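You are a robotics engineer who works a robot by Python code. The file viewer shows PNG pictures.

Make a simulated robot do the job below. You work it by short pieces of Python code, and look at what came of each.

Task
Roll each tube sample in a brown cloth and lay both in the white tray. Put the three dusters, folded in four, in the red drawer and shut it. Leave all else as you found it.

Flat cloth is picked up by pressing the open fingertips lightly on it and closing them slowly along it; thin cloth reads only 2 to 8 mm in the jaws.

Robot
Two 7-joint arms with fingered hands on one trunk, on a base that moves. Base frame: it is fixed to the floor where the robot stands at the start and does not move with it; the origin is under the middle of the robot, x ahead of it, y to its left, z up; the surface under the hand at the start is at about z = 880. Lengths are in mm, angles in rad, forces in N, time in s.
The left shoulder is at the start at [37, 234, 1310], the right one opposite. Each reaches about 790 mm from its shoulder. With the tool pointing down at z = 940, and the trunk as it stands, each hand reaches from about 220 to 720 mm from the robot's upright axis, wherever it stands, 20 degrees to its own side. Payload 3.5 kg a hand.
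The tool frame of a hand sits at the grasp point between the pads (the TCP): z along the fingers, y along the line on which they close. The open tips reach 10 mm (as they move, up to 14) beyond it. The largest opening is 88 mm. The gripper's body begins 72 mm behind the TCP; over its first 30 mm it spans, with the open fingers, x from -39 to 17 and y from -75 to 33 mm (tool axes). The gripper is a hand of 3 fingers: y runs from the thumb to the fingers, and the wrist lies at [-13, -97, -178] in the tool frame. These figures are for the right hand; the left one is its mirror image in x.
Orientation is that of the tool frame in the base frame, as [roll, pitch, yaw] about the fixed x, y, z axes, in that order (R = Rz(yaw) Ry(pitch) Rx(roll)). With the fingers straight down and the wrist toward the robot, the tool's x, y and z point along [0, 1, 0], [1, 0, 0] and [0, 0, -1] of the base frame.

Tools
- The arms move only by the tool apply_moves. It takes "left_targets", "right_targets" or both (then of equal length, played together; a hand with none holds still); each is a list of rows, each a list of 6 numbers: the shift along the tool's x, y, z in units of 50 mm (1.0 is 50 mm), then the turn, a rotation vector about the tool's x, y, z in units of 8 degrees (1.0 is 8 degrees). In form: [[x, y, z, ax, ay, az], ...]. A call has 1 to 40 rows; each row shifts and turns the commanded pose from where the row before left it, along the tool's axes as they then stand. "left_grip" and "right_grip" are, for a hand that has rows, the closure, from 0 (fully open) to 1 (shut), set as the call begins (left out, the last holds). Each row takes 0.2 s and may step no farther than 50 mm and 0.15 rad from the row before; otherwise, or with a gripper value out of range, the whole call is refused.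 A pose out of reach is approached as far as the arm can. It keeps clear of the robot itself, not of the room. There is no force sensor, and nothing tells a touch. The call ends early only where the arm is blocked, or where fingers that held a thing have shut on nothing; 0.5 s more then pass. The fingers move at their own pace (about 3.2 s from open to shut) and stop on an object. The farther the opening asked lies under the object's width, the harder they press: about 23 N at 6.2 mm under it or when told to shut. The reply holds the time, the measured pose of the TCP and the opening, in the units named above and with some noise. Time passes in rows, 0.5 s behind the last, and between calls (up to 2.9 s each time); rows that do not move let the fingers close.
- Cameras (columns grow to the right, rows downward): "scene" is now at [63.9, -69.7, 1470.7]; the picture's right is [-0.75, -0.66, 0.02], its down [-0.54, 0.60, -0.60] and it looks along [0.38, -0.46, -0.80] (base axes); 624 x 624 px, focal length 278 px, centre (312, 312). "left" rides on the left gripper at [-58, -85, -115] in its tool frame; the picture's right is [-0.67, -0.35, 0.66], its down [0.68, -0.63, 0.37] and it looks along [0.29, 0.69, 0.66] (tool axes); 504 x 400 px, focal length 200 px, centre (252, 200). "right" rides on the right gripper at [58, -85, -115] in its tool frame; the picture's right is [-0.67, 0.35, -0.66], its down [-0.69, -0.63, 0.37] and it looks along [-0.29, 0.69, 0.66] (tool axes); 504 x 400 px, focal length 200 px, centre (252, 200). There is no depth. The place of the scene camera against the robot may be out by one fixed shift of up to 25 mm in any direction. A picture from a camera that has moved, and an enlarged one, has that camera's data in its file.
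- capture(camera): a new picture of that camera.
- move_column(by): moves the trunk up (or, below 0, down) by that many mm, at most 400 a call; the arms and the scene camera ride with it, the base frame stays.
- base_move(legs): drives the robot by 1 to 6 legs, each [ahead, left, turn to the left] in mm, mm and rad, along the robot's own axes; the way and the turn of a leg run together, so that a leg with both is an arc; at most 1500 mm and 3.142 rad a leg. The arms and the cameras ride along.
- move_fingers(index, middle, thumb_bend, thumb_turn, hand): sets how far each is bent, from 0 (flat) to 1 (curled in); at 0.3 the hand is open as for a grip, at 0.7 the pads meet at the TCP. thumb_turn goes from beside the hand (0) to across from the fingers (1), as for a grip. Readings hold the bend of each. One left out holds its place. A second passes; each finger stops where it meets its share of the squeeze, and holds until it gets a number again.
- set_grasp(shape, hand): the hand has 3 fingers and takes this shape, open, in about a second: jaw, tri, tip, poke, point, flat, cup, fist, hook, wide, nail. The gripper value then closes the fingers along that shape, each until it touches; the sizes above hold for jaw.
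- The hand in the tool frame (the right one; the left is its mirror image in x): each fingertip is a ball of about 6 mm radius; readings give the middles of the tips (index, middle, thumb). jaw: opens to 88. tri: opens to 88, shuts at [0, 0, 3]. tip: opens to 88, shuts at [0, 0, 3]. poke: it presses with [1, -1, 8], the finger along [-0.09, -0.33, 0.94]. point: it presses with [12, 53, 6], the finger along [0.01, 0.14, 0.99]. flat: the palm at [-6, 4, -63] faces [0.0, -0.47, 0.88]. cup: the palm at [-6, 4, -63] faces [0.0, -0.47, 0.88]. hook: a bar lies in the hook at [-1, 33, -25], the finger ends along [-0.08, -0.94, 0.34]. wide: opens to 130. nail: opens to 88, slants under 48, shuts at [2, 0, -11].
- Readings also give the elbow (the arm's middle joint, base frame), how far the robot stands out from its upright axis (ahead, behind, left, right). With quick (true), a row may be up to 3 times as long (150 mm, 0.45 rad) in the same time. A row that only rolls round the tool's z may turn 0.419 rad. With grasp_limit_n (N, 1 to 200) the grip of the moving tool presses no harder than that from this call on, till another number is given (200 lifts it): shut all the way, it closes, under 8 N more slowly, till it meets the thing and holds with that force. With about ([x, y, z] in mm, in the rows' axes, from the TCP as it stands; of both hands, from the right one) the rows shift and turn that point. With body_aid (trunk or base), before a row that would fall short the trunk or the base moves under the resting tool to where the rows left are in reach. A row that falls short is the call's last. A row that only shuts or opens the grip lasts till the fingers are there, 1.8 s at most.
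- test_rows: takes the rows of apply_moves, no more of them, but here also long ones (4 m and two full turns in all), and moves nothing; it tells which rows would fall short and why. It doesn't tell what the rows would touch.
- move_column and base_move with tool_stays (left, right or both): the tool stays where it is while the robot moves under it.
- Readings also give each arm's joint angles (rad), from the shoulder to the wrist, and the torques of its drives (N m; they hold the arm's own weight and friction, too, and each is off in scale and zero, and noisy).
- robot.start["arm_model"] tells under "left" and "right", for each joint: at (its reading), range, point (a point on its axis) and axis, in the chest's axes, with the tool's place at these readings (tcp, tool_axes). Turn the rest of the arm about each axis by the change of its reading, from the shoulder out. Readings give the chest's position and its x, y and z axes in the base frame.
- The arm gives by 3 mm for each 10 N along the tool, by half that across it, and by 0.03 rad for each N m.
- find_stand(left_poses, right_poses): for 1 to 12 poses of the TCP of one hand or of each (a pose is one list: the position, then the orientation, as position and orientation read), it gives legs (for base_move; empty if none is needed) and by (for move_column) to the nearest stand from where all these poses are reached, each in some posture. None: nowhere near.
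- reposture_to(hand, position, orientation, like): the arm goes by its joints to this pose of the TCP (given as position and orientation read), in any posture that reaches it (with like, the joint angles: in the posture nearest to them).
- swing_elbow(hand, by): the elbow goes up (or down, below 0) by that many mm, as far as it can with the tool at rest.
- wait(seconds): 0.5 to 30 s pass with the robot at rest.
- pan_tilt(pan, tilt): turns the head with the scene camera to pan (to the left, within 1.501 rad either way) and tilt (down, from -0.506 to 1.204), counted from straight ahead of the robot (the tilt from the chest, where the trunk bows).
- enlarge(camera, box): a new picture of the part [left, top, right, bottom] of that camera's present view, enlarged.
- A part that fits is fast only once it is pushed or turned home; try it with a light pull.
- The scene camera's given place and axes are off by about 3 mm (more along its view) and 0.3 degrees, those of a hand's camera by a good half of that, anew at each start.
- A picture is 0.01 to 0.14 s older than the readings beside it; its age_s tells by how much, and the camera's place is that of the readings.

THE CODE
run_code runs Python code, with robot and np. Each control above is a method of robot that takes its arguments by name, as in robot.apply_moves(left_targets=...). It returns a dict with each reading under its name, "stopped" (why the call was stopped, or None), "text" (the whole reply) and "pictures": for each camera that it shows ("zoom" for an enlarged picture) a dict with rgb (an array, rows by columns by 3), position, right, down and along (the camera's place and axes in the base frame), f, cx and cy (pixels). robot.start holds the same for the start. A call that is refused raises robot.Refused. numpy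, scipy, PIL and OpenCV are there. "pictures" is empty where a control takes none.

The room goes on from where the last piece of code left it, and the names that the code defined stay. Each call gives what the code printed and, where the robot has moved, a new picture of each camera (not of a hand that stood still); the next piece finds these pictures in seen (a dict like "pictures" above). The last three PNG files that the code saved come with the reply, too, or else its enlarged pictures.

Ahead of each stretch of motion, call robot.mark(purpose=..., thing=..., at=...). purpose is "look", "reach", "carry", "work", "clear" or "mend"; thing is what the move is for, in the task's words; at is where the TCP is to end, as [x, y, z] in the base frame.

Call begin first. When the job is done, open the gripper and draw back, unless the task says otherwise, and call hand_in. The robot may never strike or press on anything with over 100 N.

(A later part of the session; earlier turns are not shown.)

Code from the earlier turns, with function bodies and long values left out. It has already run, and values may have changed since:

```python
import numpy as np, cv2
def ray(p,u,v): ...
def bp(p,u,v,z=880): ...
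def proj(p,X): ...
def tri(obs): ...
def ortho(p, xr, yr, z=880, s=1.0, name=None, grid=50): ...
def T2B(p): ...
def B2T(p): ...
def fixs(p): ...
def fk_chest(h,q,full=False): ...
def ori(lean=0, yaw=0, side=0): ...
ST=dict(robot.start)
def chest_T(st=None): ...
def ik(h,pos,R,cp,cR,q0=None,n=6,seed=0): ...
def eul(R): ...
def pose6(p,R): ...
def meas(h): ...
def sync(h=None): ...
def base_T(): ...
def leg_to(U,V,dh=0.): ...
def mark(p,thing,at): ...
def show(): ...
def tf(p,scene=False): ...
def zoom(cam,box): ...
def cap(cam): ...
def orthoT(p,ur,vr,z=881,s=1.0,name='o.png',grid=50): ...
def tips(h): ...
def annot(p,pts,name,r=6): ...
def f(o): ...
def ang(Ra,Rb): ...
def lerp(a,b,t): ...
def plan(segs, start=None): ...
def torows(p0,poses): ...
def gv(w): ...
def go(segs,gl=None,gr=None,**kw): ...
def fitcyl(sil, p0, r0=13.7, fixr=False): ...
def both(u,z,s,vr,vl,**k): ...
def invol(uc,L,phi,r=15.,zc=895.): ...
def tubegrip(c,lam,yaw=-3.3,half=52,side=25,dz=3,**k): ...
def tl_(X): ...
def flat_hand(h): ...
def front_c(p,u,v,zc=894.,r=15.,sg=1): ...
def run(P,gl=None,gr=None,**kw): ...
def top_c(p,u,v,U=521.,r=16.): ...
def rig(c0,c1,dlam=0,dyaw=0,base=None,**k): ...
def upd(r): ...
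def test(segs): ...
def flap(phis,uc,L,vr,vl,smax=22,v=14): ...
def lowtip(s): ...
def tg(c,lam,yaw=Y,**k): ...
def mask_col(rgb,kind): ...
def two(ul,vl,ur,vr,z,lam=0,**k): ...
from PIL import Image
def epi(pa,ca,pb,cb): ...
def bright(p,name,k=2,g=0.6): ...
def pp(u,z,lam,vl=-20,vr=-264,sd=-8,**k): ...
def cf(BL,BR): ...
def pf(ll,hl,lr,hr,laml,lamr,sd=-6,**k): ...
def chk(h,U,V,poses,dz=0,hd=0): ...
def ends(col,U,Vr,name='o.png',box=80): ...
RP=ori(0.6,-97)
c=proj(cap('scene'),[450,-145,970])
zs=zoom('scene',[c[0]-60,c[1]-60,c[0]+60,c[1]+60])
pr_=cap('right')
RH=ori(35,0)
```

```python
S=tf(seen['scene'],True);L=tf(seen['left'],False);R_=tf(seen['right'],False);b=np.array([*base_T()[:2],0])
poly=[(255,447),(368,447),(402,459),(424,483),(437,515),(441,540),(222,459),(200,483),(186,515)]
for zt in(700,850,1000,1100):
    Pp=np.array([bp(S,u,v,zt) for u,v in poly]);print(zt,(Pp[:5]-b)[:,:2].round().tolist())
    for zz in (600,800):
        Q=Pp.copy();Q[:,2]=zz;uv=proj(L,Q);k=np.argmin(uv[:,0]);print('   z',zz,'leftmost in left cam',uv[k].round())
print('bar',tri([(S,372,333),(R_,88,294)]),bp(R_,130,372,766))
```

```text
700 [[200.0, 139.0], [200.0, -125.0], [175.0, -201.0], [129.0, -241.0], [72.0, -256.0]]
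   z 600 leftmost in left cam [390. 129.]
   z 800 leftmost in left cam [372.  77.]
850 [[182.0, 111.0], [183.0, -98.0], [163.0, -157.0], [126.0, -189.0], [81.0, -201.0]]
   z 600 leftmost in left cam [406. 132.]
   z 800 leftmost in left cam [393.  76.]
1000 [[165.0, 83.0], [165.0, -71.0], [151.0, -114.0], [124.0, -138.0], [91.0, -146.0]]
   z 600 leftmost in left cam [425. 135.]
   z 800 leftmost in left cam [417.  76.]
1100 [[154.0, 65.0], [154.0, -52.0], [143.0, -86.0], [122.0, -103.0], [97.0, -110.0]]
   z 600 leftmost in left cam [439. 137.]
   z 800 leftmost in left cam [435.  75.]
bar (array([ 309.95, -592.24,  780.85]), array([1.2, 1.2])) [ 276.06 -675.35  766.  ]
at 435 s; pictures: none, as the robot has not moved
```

```python
mark('reach','red drawer',(280,-690,759))
go([dict(R=((240,-675,880),RH),v=35),dict(R=((243,-690,812),RH),v=30),dict(R=((260,-690,788),RH),v=15)]);print(tips('right'))
zr=zoom('right',[160,170,340,313]);annot(zr,[(275.5,v,766) for v in(-660,-675,-690,-705)],'r.png');Image.open('r.png').resize((1008,800),Image.LANCZOS).save('r.png')
```

```text
right at [ 259.96 -689.52  787.7 ] err [-0.04  0.48 -0.3 ] aerr 0.003 w 28.7 rows 8
[[ 278.4  -684.9   797.12]
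 [ 277.51 -698.5   796.83]
 [ 243.36 -689.84  773.59]]
at 438 s; pictures: scene, right, r.png
```

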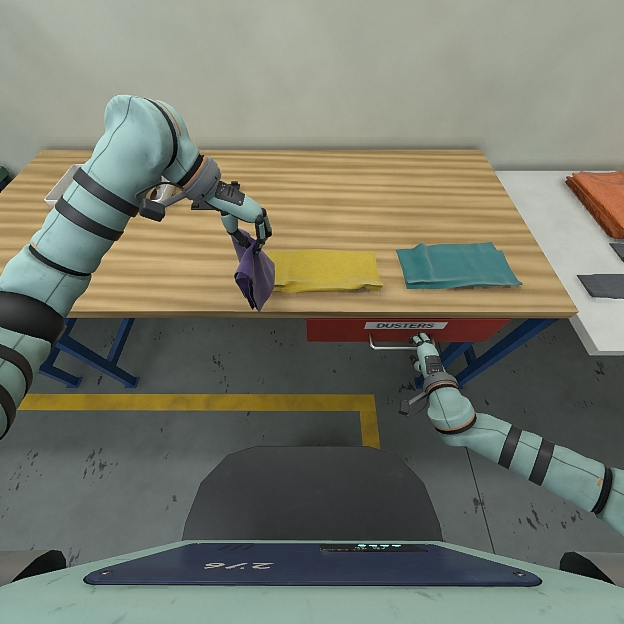

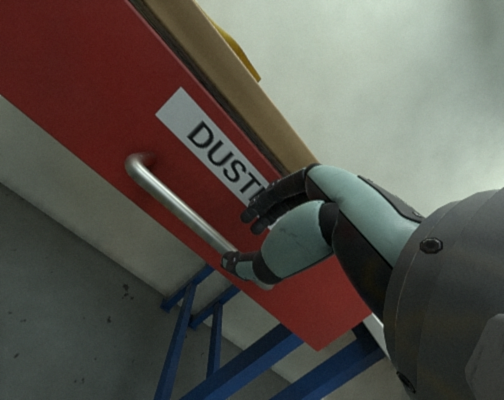

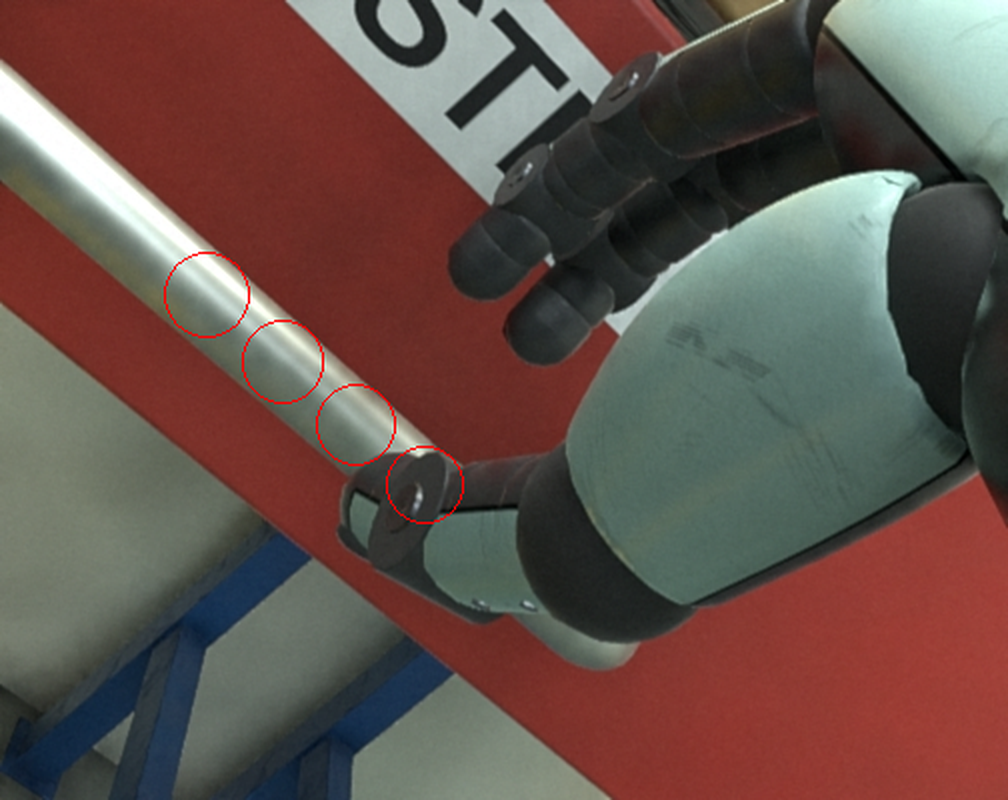

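```python
go([dict(R=((280.5,-690,759),RH),v=10)])
go([dict(R=((280.5,-690,759),RH),n=5)],gr=1.0,grasp_limit_n=200);print(ST['right_fingertips'])
mark('work','red drawer',(50,-690,759))
go([dict(R=((262,-690,759),RH),v=6)]);print(ST['right_fingertips'],ST['left_fingertips'])
```

```text
right at [ 281.3  -688.81  758.7 ] err [ 0.8   1.19 -0.3 ] aerr 0.003 w 28.7 rows 4
right at [ 281.93 -688.79  756.8 ] err [ 1.43  1.21 -2.2 ] aerr 0.004 w 0.0 rows 5
[[5.4, 1.8, 2.4], [-10.4, 0.0, 1.7], [0.0, -4.6, 1.3]]
right at [ 263.58 -688.9   756.7 ] err [ 1.58  1.1  -2.3 ] aerr 0.003 w 0.0 rows 4
[[5.6, 1.9, 1.5], [-10.4, 0.0, 1.7], [0.0, -4.6, 1.3]] [[-5.9, 5.8, 2.6], [10.8, 4.5, 0.7], [-1.4, -4.0, 0.8]]
at 443 s; pictures: scene, right
```

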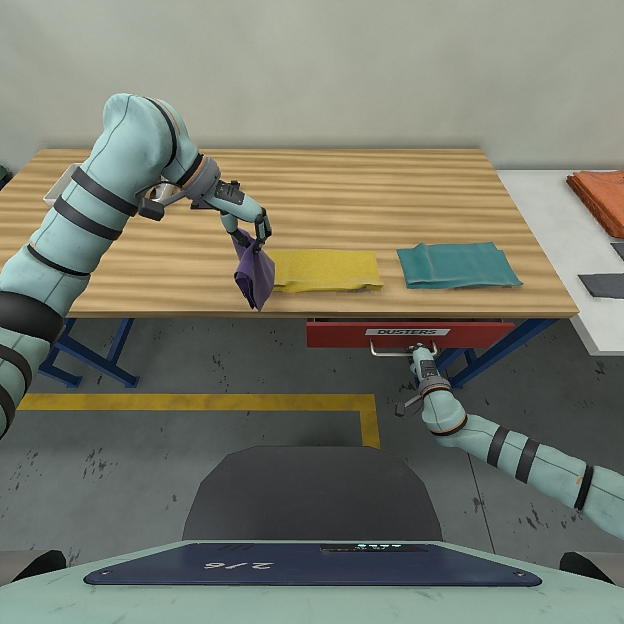

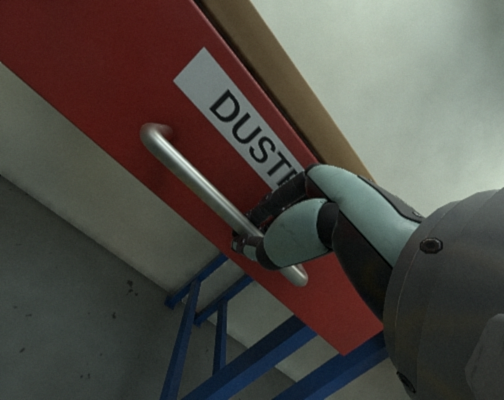

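```python
go([dict(R=((240,-690,757.5),RH),v=12),dict(R=((110,-690,757.5),RH),v=19)]);show();print(ST['right_fingertips'])
zs=zoom('scene',[290,270,600,580]);bright(zs,'s.png',1.6,0.75)
```

```text
right at [ 111.55 -689.33  756.1 ] err [ 1.55  0.67 -1.4 ] aerr 0.002 w 0.0 rows 9
base [-147.   -443.22   -0.  ] chest [-158.66 -440.68 1239.9 ] bow 3.2 t 445.0 out [540.0, 260.0, 440.0, 530.0]
left [ 328.98 -333.1  1065.  ] z [ 0.  0. -1.] y [ 0. -1. -0.] w 1.4 q [ 0.95  0.65 -0.47  1.63  2.12 -1.92 -0.05] elb [ 137.44  -71.94 1121.  ]
right [ 111.55 -689.33  756.1 ] z [ 0.57  0.   -0.82] y [0.82 0.   0.57] w 0.0 q [-0.22  0.87 -1.05  1.86 -1.08 -1.17  2.41] elb [-181.06 -893.23 1032.  ]
[[3.9, 2.3, 2.5], [-8.5, -0.5, 1.8], [0.0, -4.6, 1.3]]
at 445 s; pictures: scene, right, s.png
```

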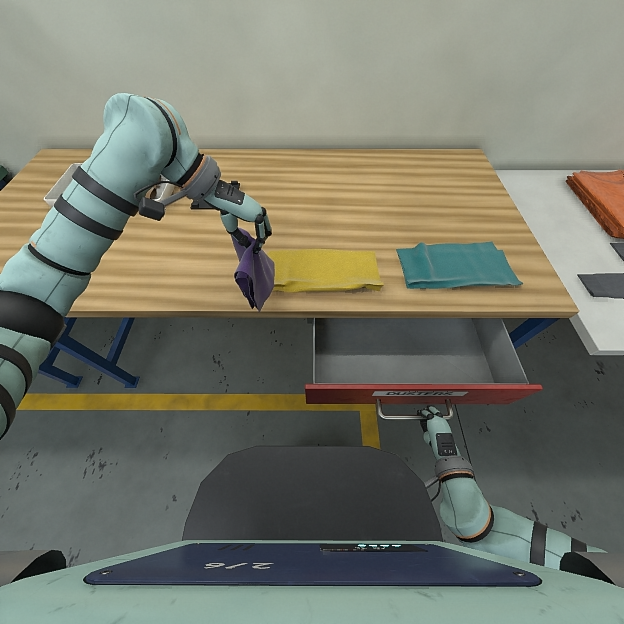

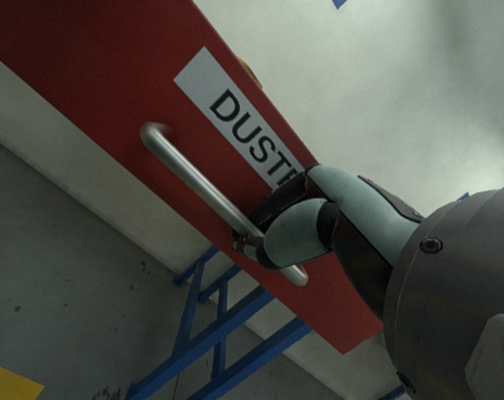

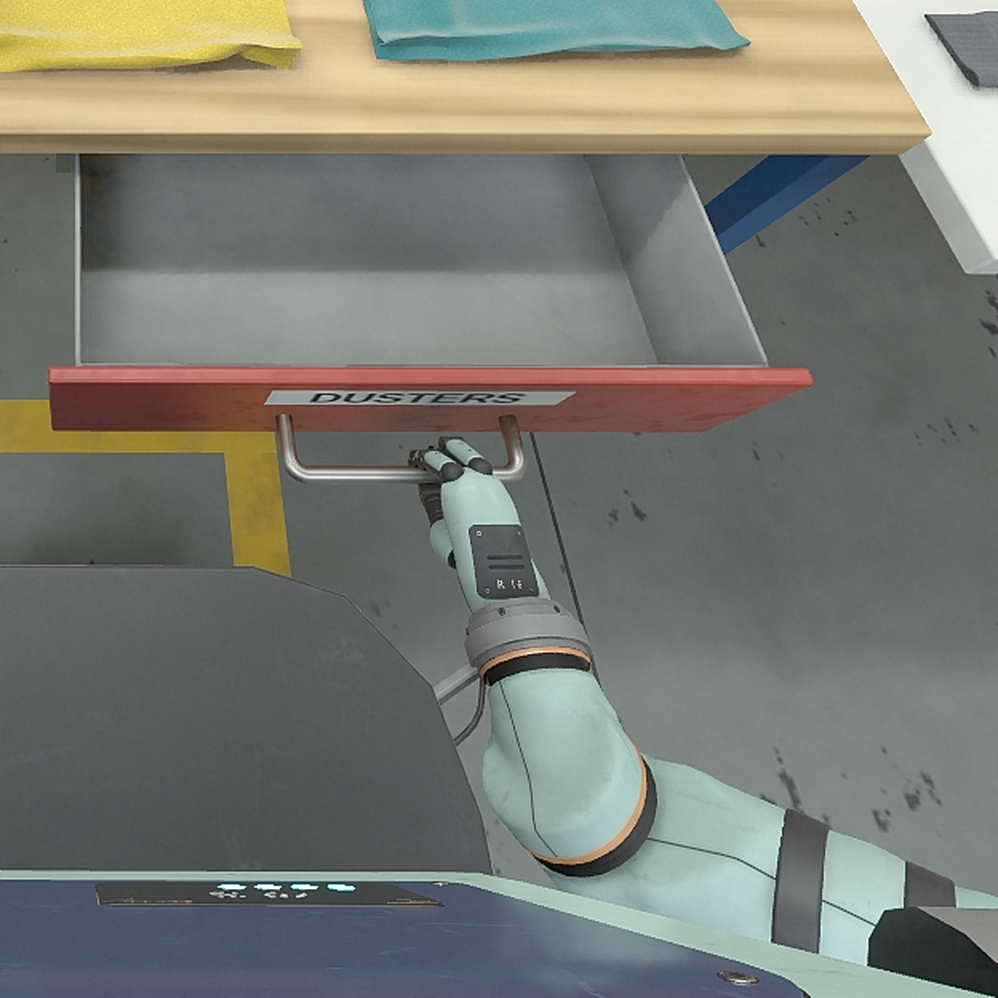

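```python
def atU(p,u,v,U): d=ray(p,u/1.6,v/1.6);o=np.array(p['position']);return o+d*(U-o[0])/d[0]
def atV(p,u,v,V): d=ray(p,u/1.6,v/1.6);o=np.array(p['position']);return o+d*(V-o[1])/d[1]
Uf=314.4-(281.9-111.5);print(Uf)
print('panel',atU(zs,50,380,Uf),atU(zs,813,383,Uf),atU(zs,50,429,Uf),atU(zs,703,431,Uf))
for zt in(835,840,845): print(zt,bp(zs,80/1.6,364/1.6,zt),bp(zs,762/1.6,364/1.6,zt),bp(zs,677/1.6,155/1.6,zt))
for V in(-895,-900): print('floor',atV(zs,585,155,V),atV(zs,658,364,V))
```

```text
144.0
panel [ 144.   -425.15  853.22] [ 144.   -912.86  848.58] [ 144.   -422.77  733.66] [ 144.   -913.16  729.89]
835 [ 160.36 -444.44  835.  ] [ 160.82 -896.06  835.  ] [ 322.65 -898.42  835.  ]
840 [ 158.72 -444.39  840.  ] [ 159.18 -892.13  840.  ] [ 319.61 -894.47  840.  ]
845 [ 157.08 -444.34  845.  ] [ 157.54 -888.2   845.  ] [ 316.58 -890.51  845.  ]
floor [ 382.74 -895.    735.87] [ 194.13 -895.    733.46]
floor [ 387.27 -900.    728.41] [ 196.59 -900.    725.97]
at 445 s; pictures: none, as the robot has not moved
```

```python
RH2=ori(35,0,13)
segs=[dict(R=((85,-690,757.5),RH2),v=12,n=3),dict(R=((52,-690,757.5),RH2),v=10)]
test(segs+[dict(R=((30,-698,790),RH2)),dict(R=((60,-730,900),ori(20,10,10))),dict(R=((230,-760,960),ori(10,40)))])
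go(segs);show();print(ST['right_fingertips'])
```

```text
['every row is in reach']
right at [  53.65 -688.08  755.7 ] err [ 1.65  1.92 -1.8 ] aerr 0.005 w 0.0 rows 7
base [-147.   -443.22   -0.  ] chest [-158.61 -440.24 1239.9 ] bow 3.2 t 447.2 out [540.0, 260.0, 440.0, 550.0]
left [ 329.06 -332.75 1064.9 ] z [ 0.  0. -1.] y [ 0. -1. -0.] w 1.4 q [ 0.95  0.65 -0.47  1.63  2.12 -1.92 -0.05] elb [ 137.44  -71.94 1121.  ]
right [  53.65 -688.08  755.7 ] z [ 0.56  0.22 -0.8 ] y [ 0.82 -0.    0.57] w 0.0 q [-0.29  0.97 -1.12  1.83 -1.36 -1.13  2.8 ] elb [-196.09 -912.83 1059.  ]
[[4.1, 3.4, 2.6], [-9.4, -1.9, 1.0], [-0.6, -3.8, 1.4]]
at 447 s; pictures: scene, right
```

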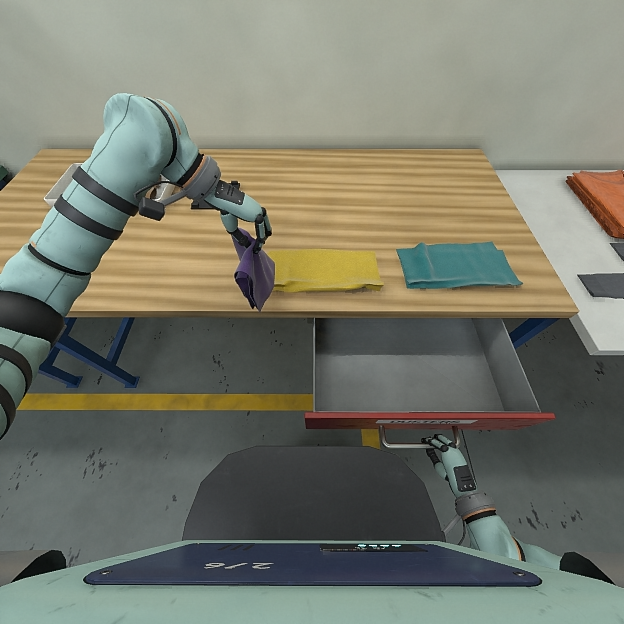

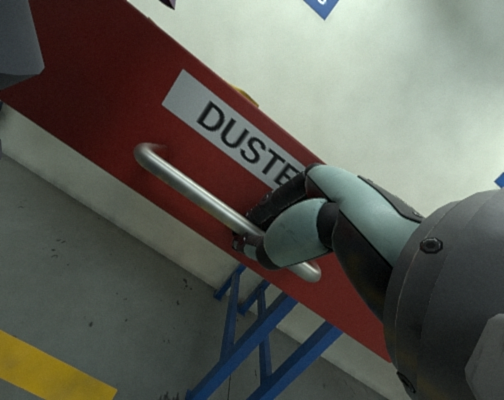

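```python
segsR=[dict(R=((33,-697,787),RH2),v=14),dict(L=((300,-400,1062),ori(0,-90)),R=((42,-735,895),ori(25,5,10)),v=30),dict(L=((228,-490,1035),ori(0,-90)),R=((170,-810,985),ori(15,35,0)),v=30),dict(L=((218,-497,900),ori(-5,-90)),R=((260,-830,1000),ori(8,55,0)),v=22)]
test(segsR+[dict(L=((218,-510,860),ori(-10,-90))),dict(L=((218,-560,790),ori(-20,-90))),dict(L=((218,-600,756),ori(-30,-90)))])
```

```text
["left hand would fall short: row 7 (row 7: the arm would meet the robot's body; short by 19.0 mm and 0.07 rad; the last pose is in reach with the trunk moved by -100.0 mm; with body_aid the robot looks for a place from which the rows are in reach)"]
at 447 s; pictures: scene
```

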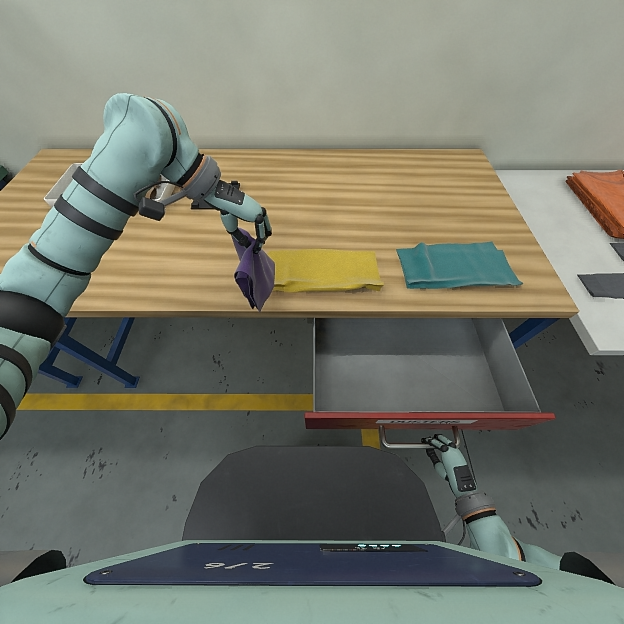

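```python
mark('clear','red drawer',(240,-830,1060))
go([dict(R=((52,-690,757.5),RH2),n=5)],gr=gv(30))
go([dict(R=((33,-697,787),RH2),v=14)])
mark('carry','purple duster',(218,-497,900))
go([dict(L=((300,-400,1062),ori(0,-90)),R=((42,-735,895),ori(25,5,10)),v=30),dict(L=((228,-490,1040),ori(0,-90)),R=((170,-810,1000),ori(15,35,0)),v=30),dict(L=((218,-497,1005),ori(-3,-90)),R=((250,-830,1060),ori(10,50,0)),v=25)])
show();print(ST['left_fingertips'])
```

```text
right at [  52.03 -689.44  758.2 ] err [0.03 0.56 0.7 ] aerr 0.002 w 31.9 rows 5
right at [  33.22 -696.25  788.  ] err [0.22 0.75 1.  ] aerr 0.004 w 31.9 rows 3
left at [ 218.92 -496.11 1004.1 ] err [ 0.92  0.89 -0.9 ] aerr 0.004 w 1.4 rows 16
right at [ 250.03 -830.29 1060.3 ] err [ 0.03 -0.29  0.3 ] aerr 0.004 w 31.9 rows 16
base [-147.   -443.22   -0.  ] chest [-158.91 -442.28 1240.7 ] bow 3.1 t 455.5 out [440.0, 260.0, 340.0, 600.0]
left [ 218.92 -496.11 1004.1 ] z [ 0.    0.05 -1.  ] y [ 0.   -1.   -0.05] w 1.4 q [ 0.92  0.34 -0.78  1.87  1.67 -1.76  0.31] elb [ 138.46 -159.25 1073.  ]
right [ 250.03 -830.29 1060.3 ] z [ 0.12  0.13 -0.98] y [0.63 0.75 0.18] w 31.9 q [-0.09  1.43  0.18  1.89 -1.48  1.17  2.07] elb [-107.59 -979.8  1201.  ]
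[[-5.9, 5.8, 2.6], [10.8, 4.5, 0.7], [-1.4, -4.0, 0.8]]
at 456 s; pictures: scene, right, left
```

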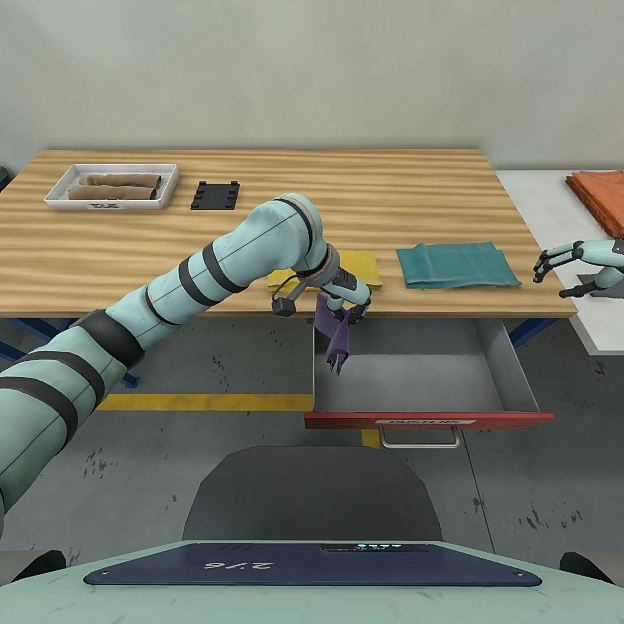

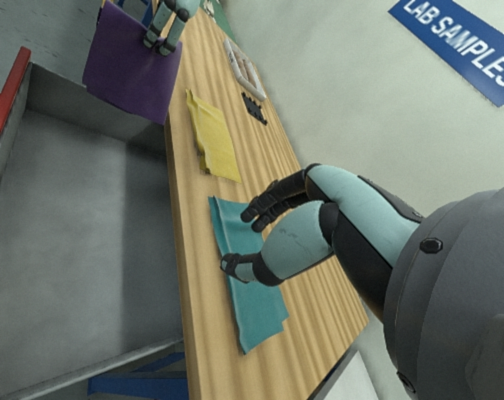

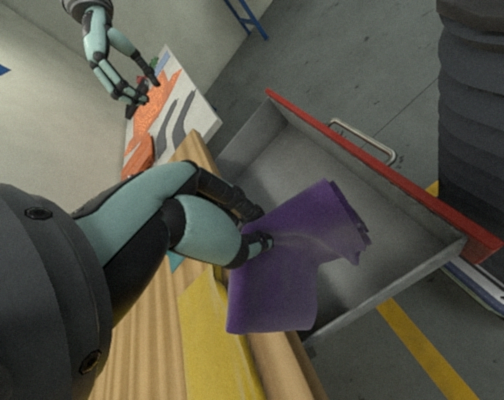

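```python
zs=zoom('scene',[280,280,384,384]);bright(zs,'s.png',1.6,0.7)
zr=zoom('right',[45,0,215,135]);bright(zr,'r.png',2,0.7)
zl=zoom('left',[200,170,410,337]);bright(zl,'l.png',2,0.7)
```

```text
at 456 s; pictures: s.png, r.png, l.png
```

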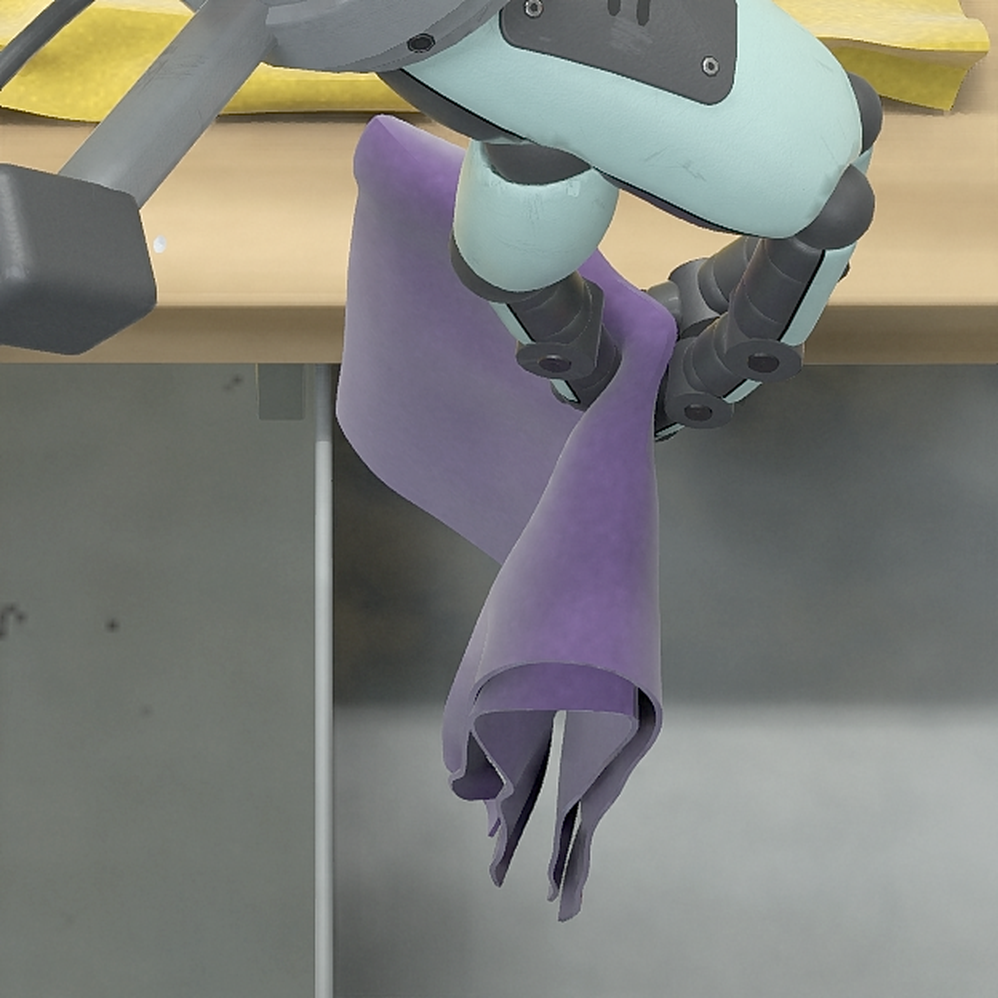

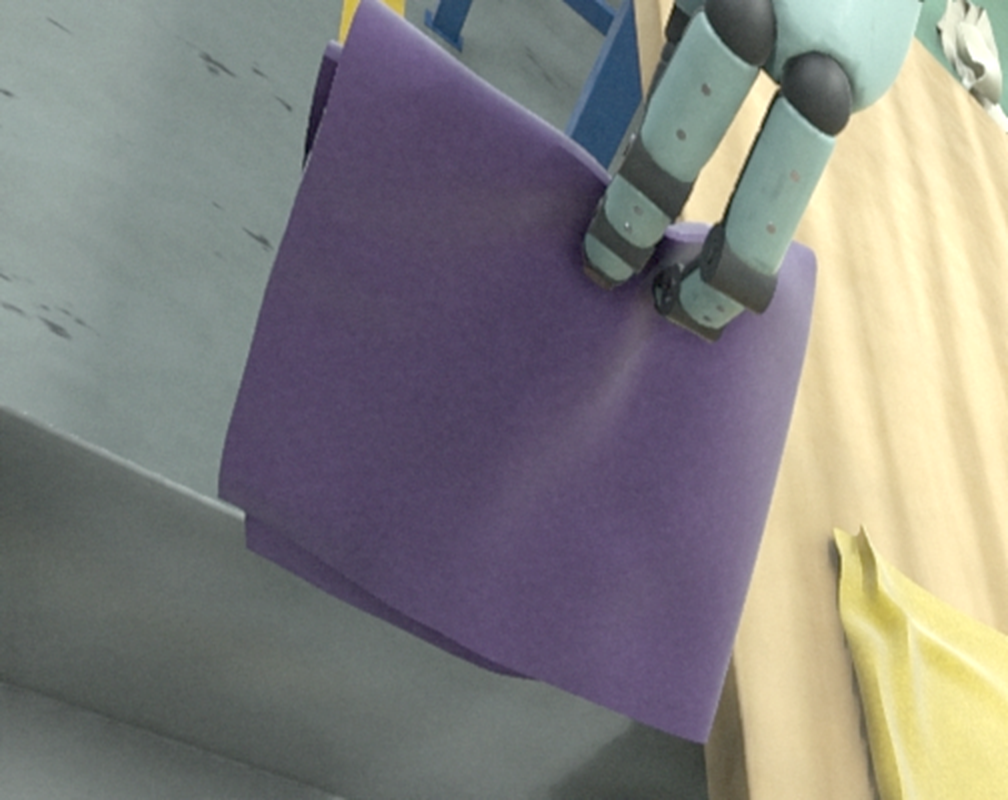

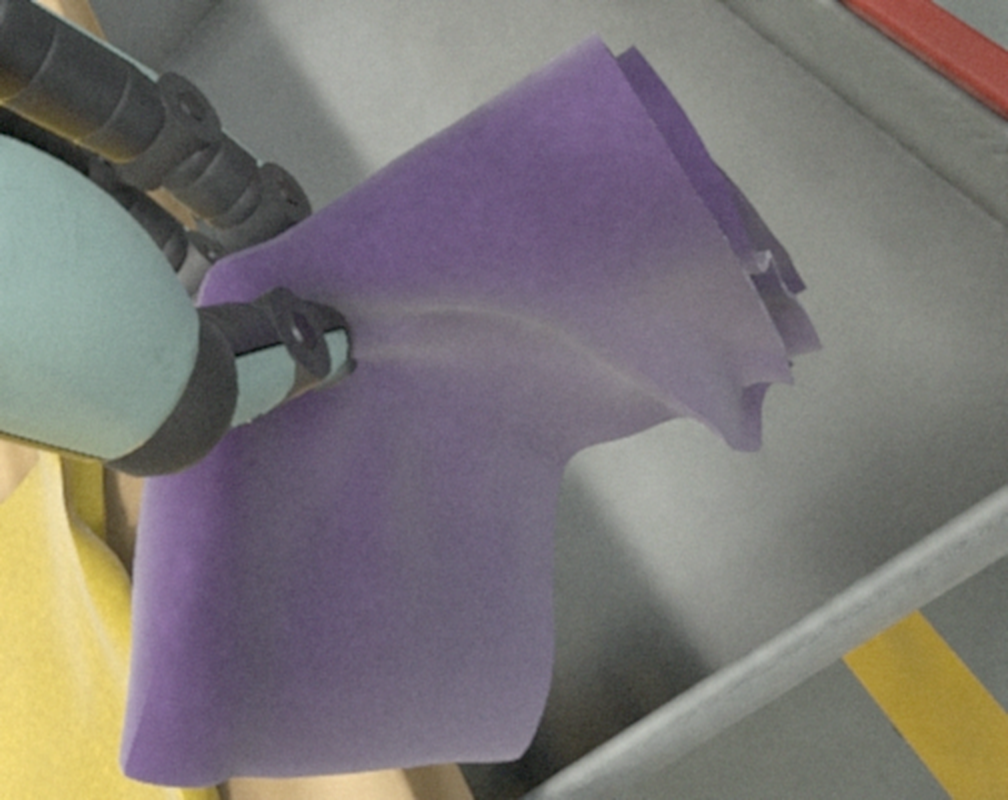

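```python
print('far bottom',tri([(zs,338/1.6,415/1.6),(zl,520/2,758/2)]))
print('far top',tri([(zs,375/1.6,125/1.6),(zl,128/2,775/2)]))
print('near bottom',tri([(zs,565/1.6,920/1.6),(zr,220/2,497/2)]))
print('near top',tri([(zs,545/1.6,662/1.6),(zl,598/2,36/2)]))
print('mid bottom',tri([(zl,566/2,463/2),(zr,520/2,678/2)]))
upd(robot.move_column(by=-100));sync();show()
```

```text
far bottom (array([ 275.35, -446.34,  891.35]), array([0.21, 0.21]))
far top (array([ 263.19, -452.19, 1019.17]), array([0.02, 0.02]))
near bottom (array([ 163.33, -493.48,  875.88]), array([1.33, 1.33]))
near top (array([ 154.7 , -480.14, 1024.67]), array([3.22, 3.22]))
mid bottom (array([ 240.53, -498.76,  864.13]), array([4.52, 4.52]))
base [-146.97 -443.31   -0.  ] chest [-129.43 -441.9  1138.9 ] bow 8.8 t 457.7 out [440.0, 260.0, 370.0, 600.0]
left [ 217.79 -496.22  905.4 ] z [ 0.    0.05 -1.  ] y [ 0.   -1.   -0.05] w 1.4 q [ 1.31  0.61 -1.14  2.    1.66 -1.3   0.39] elb [ 207.49 -121.31 1062.  ]
right [ 249.41 -829.78  960.6 ] z [ 0.12  0.14 -0.98] y [0.63 0.75 0.18] w 31.9 q [-0.38  1.53  0.46  1.97 -1.3   1.02  2.04] elb [-107.82 -982.03 1136.  ]
at 458 s; pictures: scene, right, left
```

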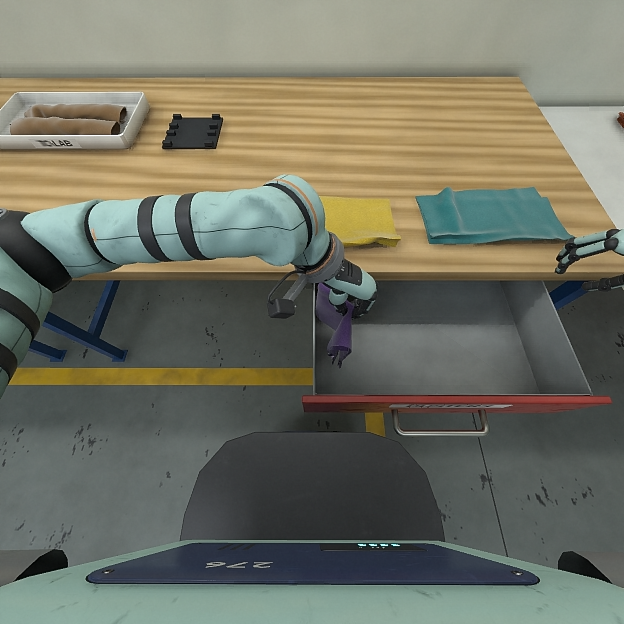

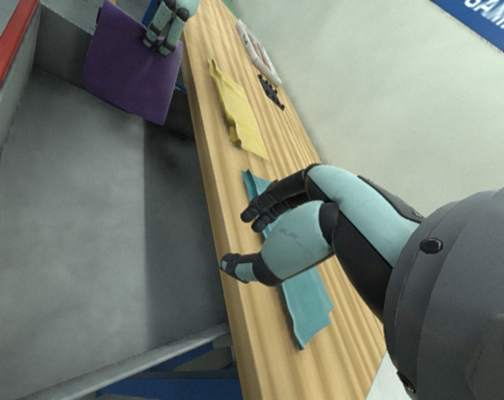

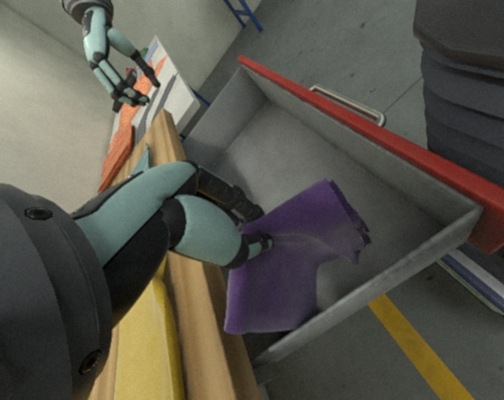

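```python
segs=[dict(L=((218,-486,880),ori(-8,-103)),v=12),dict(L=((218,-503,860),ori(-12,-104)),v=9),dict(L=((218,-528,822),ori(-18,-104)),v=12)]
test(segs+[dict(L=((218,-565,780),ori(-25,-102))),dict(L=((218,-600,757),ori(-32,-100)))])
mark('carry','purple duster',(218,-590,757))
go(segs);print(ST['left_fingertips'])
zr=zoom('right',[30,0,230,159]);bright(zr,'r.png',2,0.7)
zl=zoom('left',[190,150,460,365]);bright(zl,'l.png',2,0.7)
zs=zoom('scene',[290,270,420,400]);bright(zs,'s.png',1.4,0.7)
```

```text
['every row is in reach']
left at [ 217.81 -527.87  821.6 ] err [-0.19  0.13 -0.4 ] aerr 0.005 w 1.4 rows 10
[[-5.9, 5.8, 2.6], [10.8, 4.5, 0.7], [-1.4, -4.0, 0.8]]
at 462 s; pictures: scene, left, r.png, l.png, s.png
```

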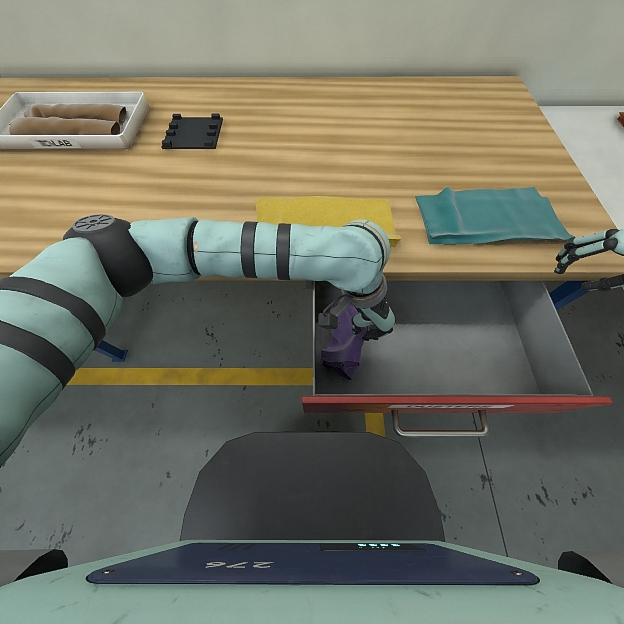

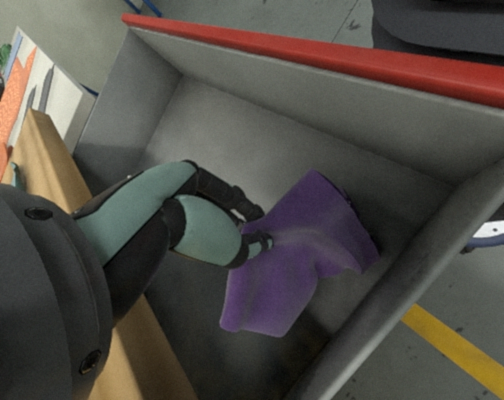

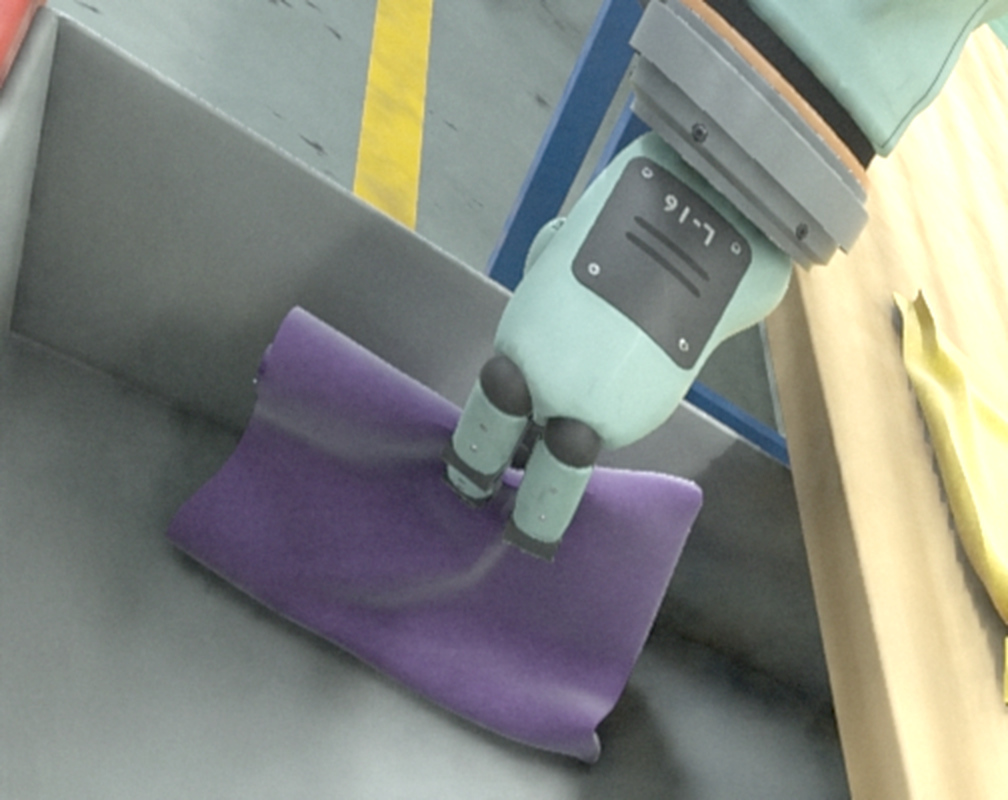

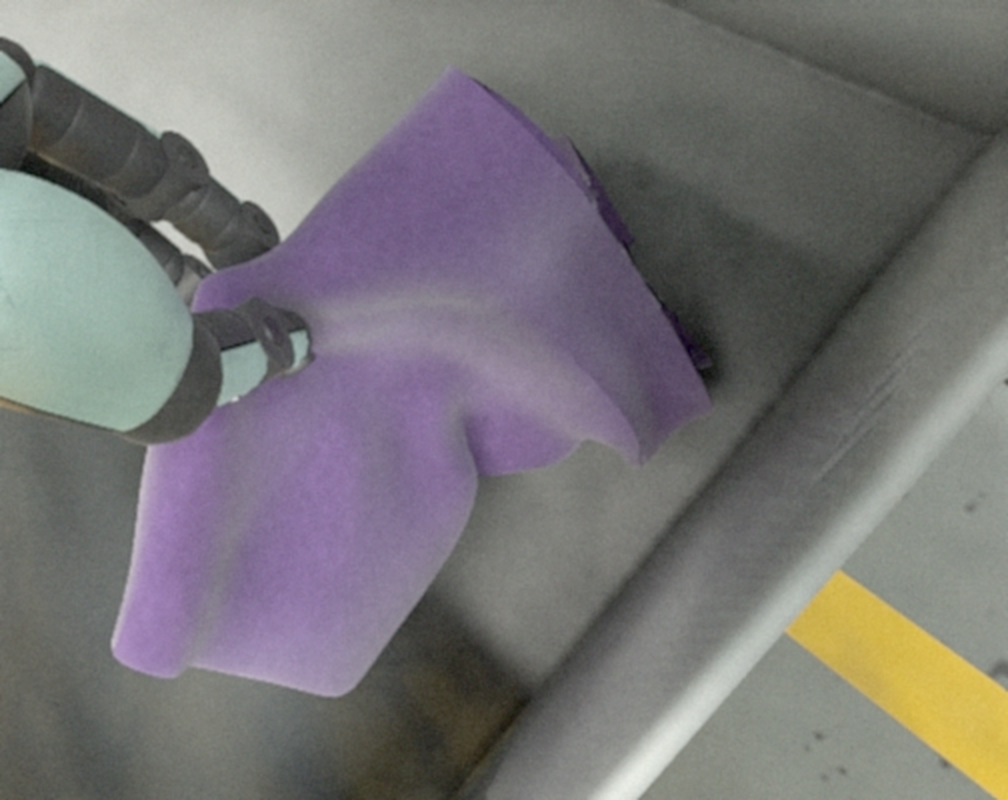

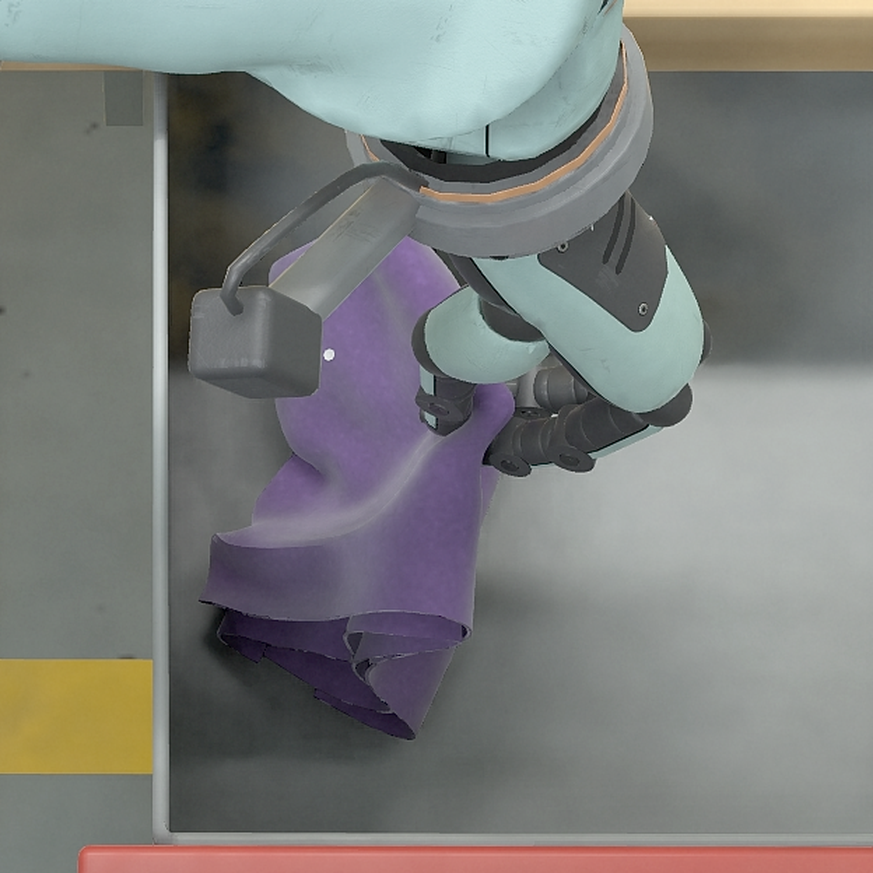

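```python
mark('mend','purple duster',(218,-478,884))
go([dict(L=((218,-505,860),ori(-12,-104)),v=15),dict(L=((218,-480,886),ori(-8,-104)),v=13)]);print(ST['left_fingertips'])
zr=zoom('right',[30,0,230,159]);bright(zr,'r.png',2,0.7)
zl=zoom('left',[190,150,460,365]);bright(zl,'l.png',2,0.7)
zs=zoom('scene',[290,270,420,400]);bright(zs,'s.png',1.4,0.7)
```

```text
left at [ 218.36 -479.96  884.9 ] err [ 0.36  0.04 -1.1 ] aerr 0.005 w 1.4 rows 6
[[-5.9, 5.8, 2.6], [10.8, 4.5, 0.7], [-1.4, -4.0, 0.8]]
at 465 s; pictures: scene, left, r.png, l.png, s.png
```

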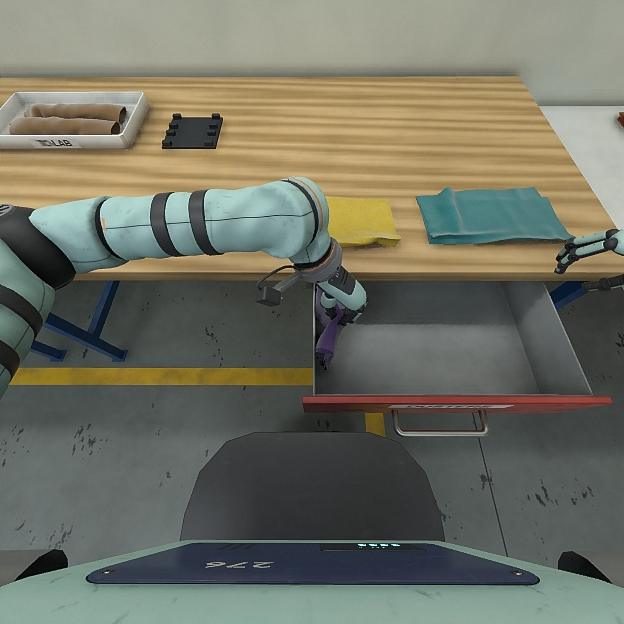

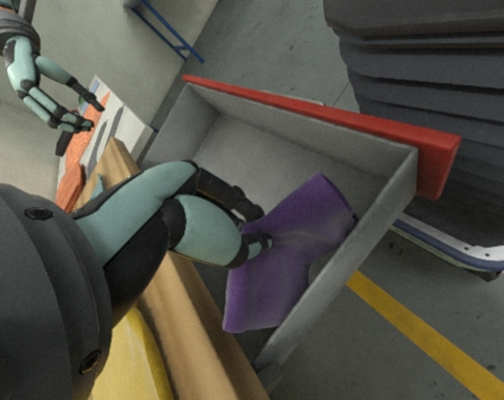

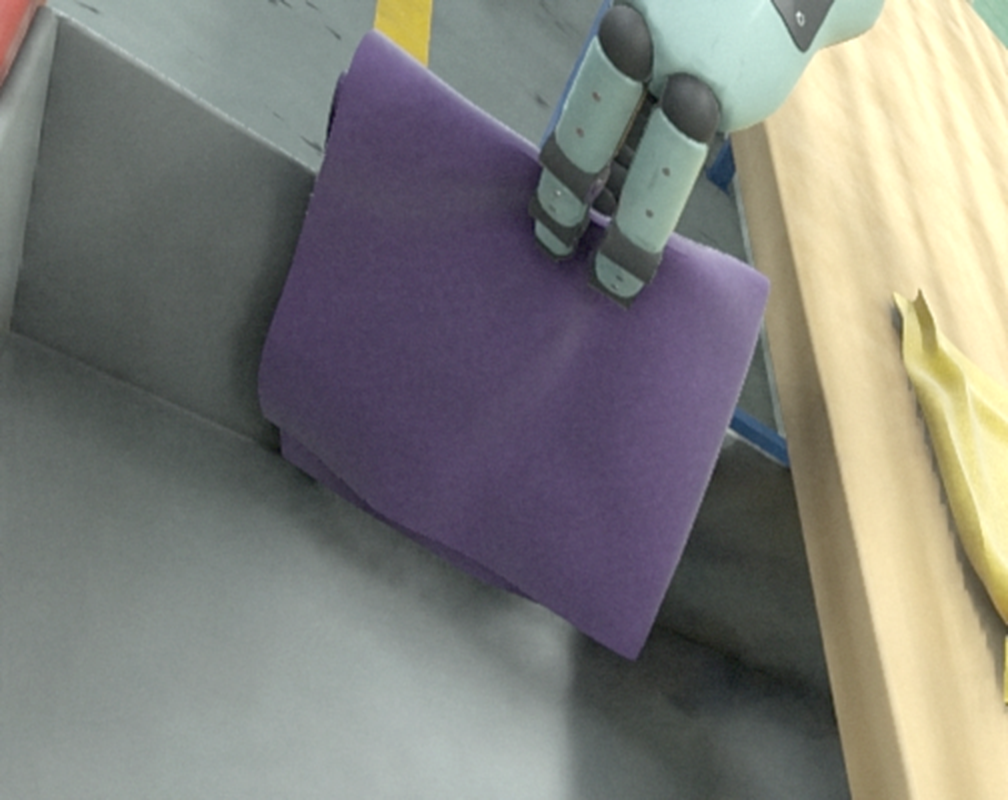

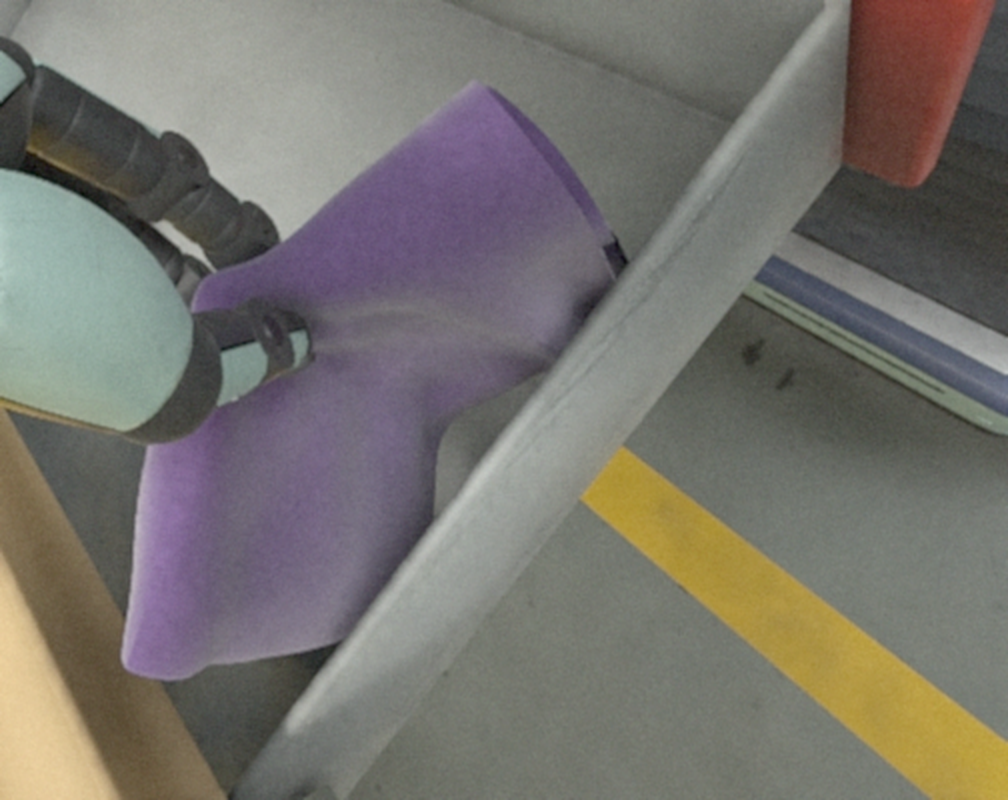

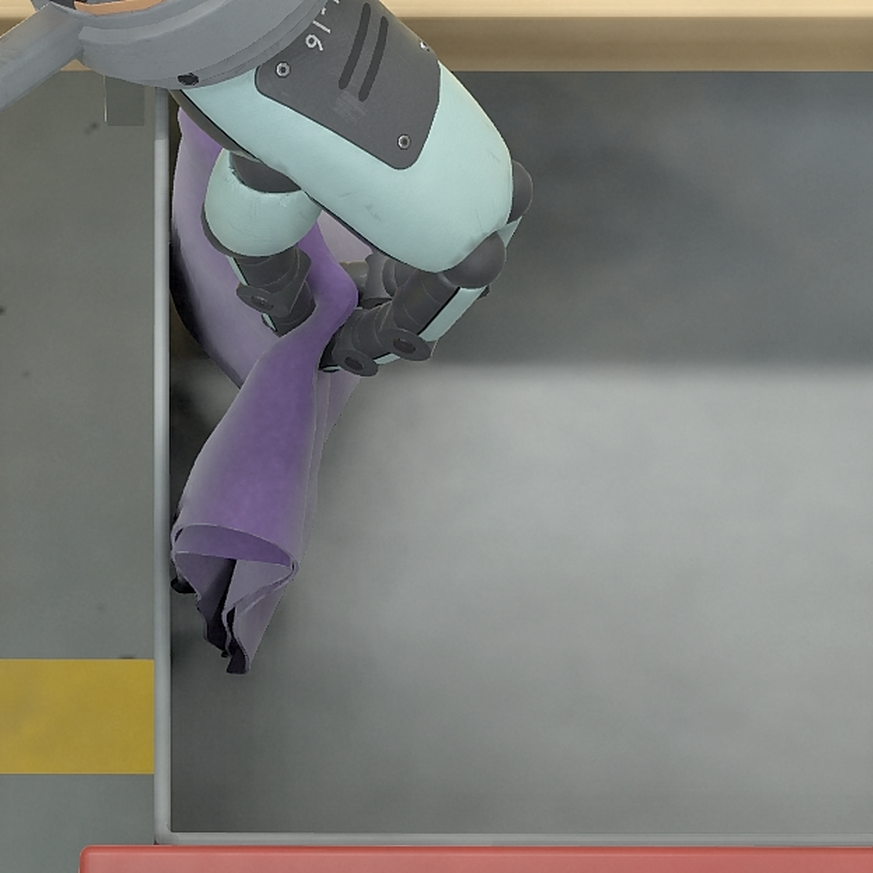

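```python
mark('carry','purple duster',(218,-615,757))
go([dict(L=((218,-488,872),ori(-10,-104)),v=10),dict(L=((218,-528,856),ori(-18,-104)),v=12),dict(L=((218,-565,832),ori(-25,-103)),v=12)]);print(ST['left_fingertips'])
zr=zoom('right',[30,0,230,159]);bright(zr,'r.png',2,0.7)
zl=zoom('left',[190,150,460,365]);bright(zl,'l.png',2,0.7)
zs=zoom('scene',[290,270,420,400]);bright(zs,'s.png',1.4,0.7)
```

```text
left at [ 218.18 -564.94  831.5 ] err [ 0.18  0.06 -0.5 ] aerr 0.004 w 1.4 rows 10
[[-5.9, 5.8, 2.6], [10.8, 4.5, 0.7], [0.2, -3.7, 1.2]]
at 468 s; pictures: scene, left, r.png, l.png, s.png
```

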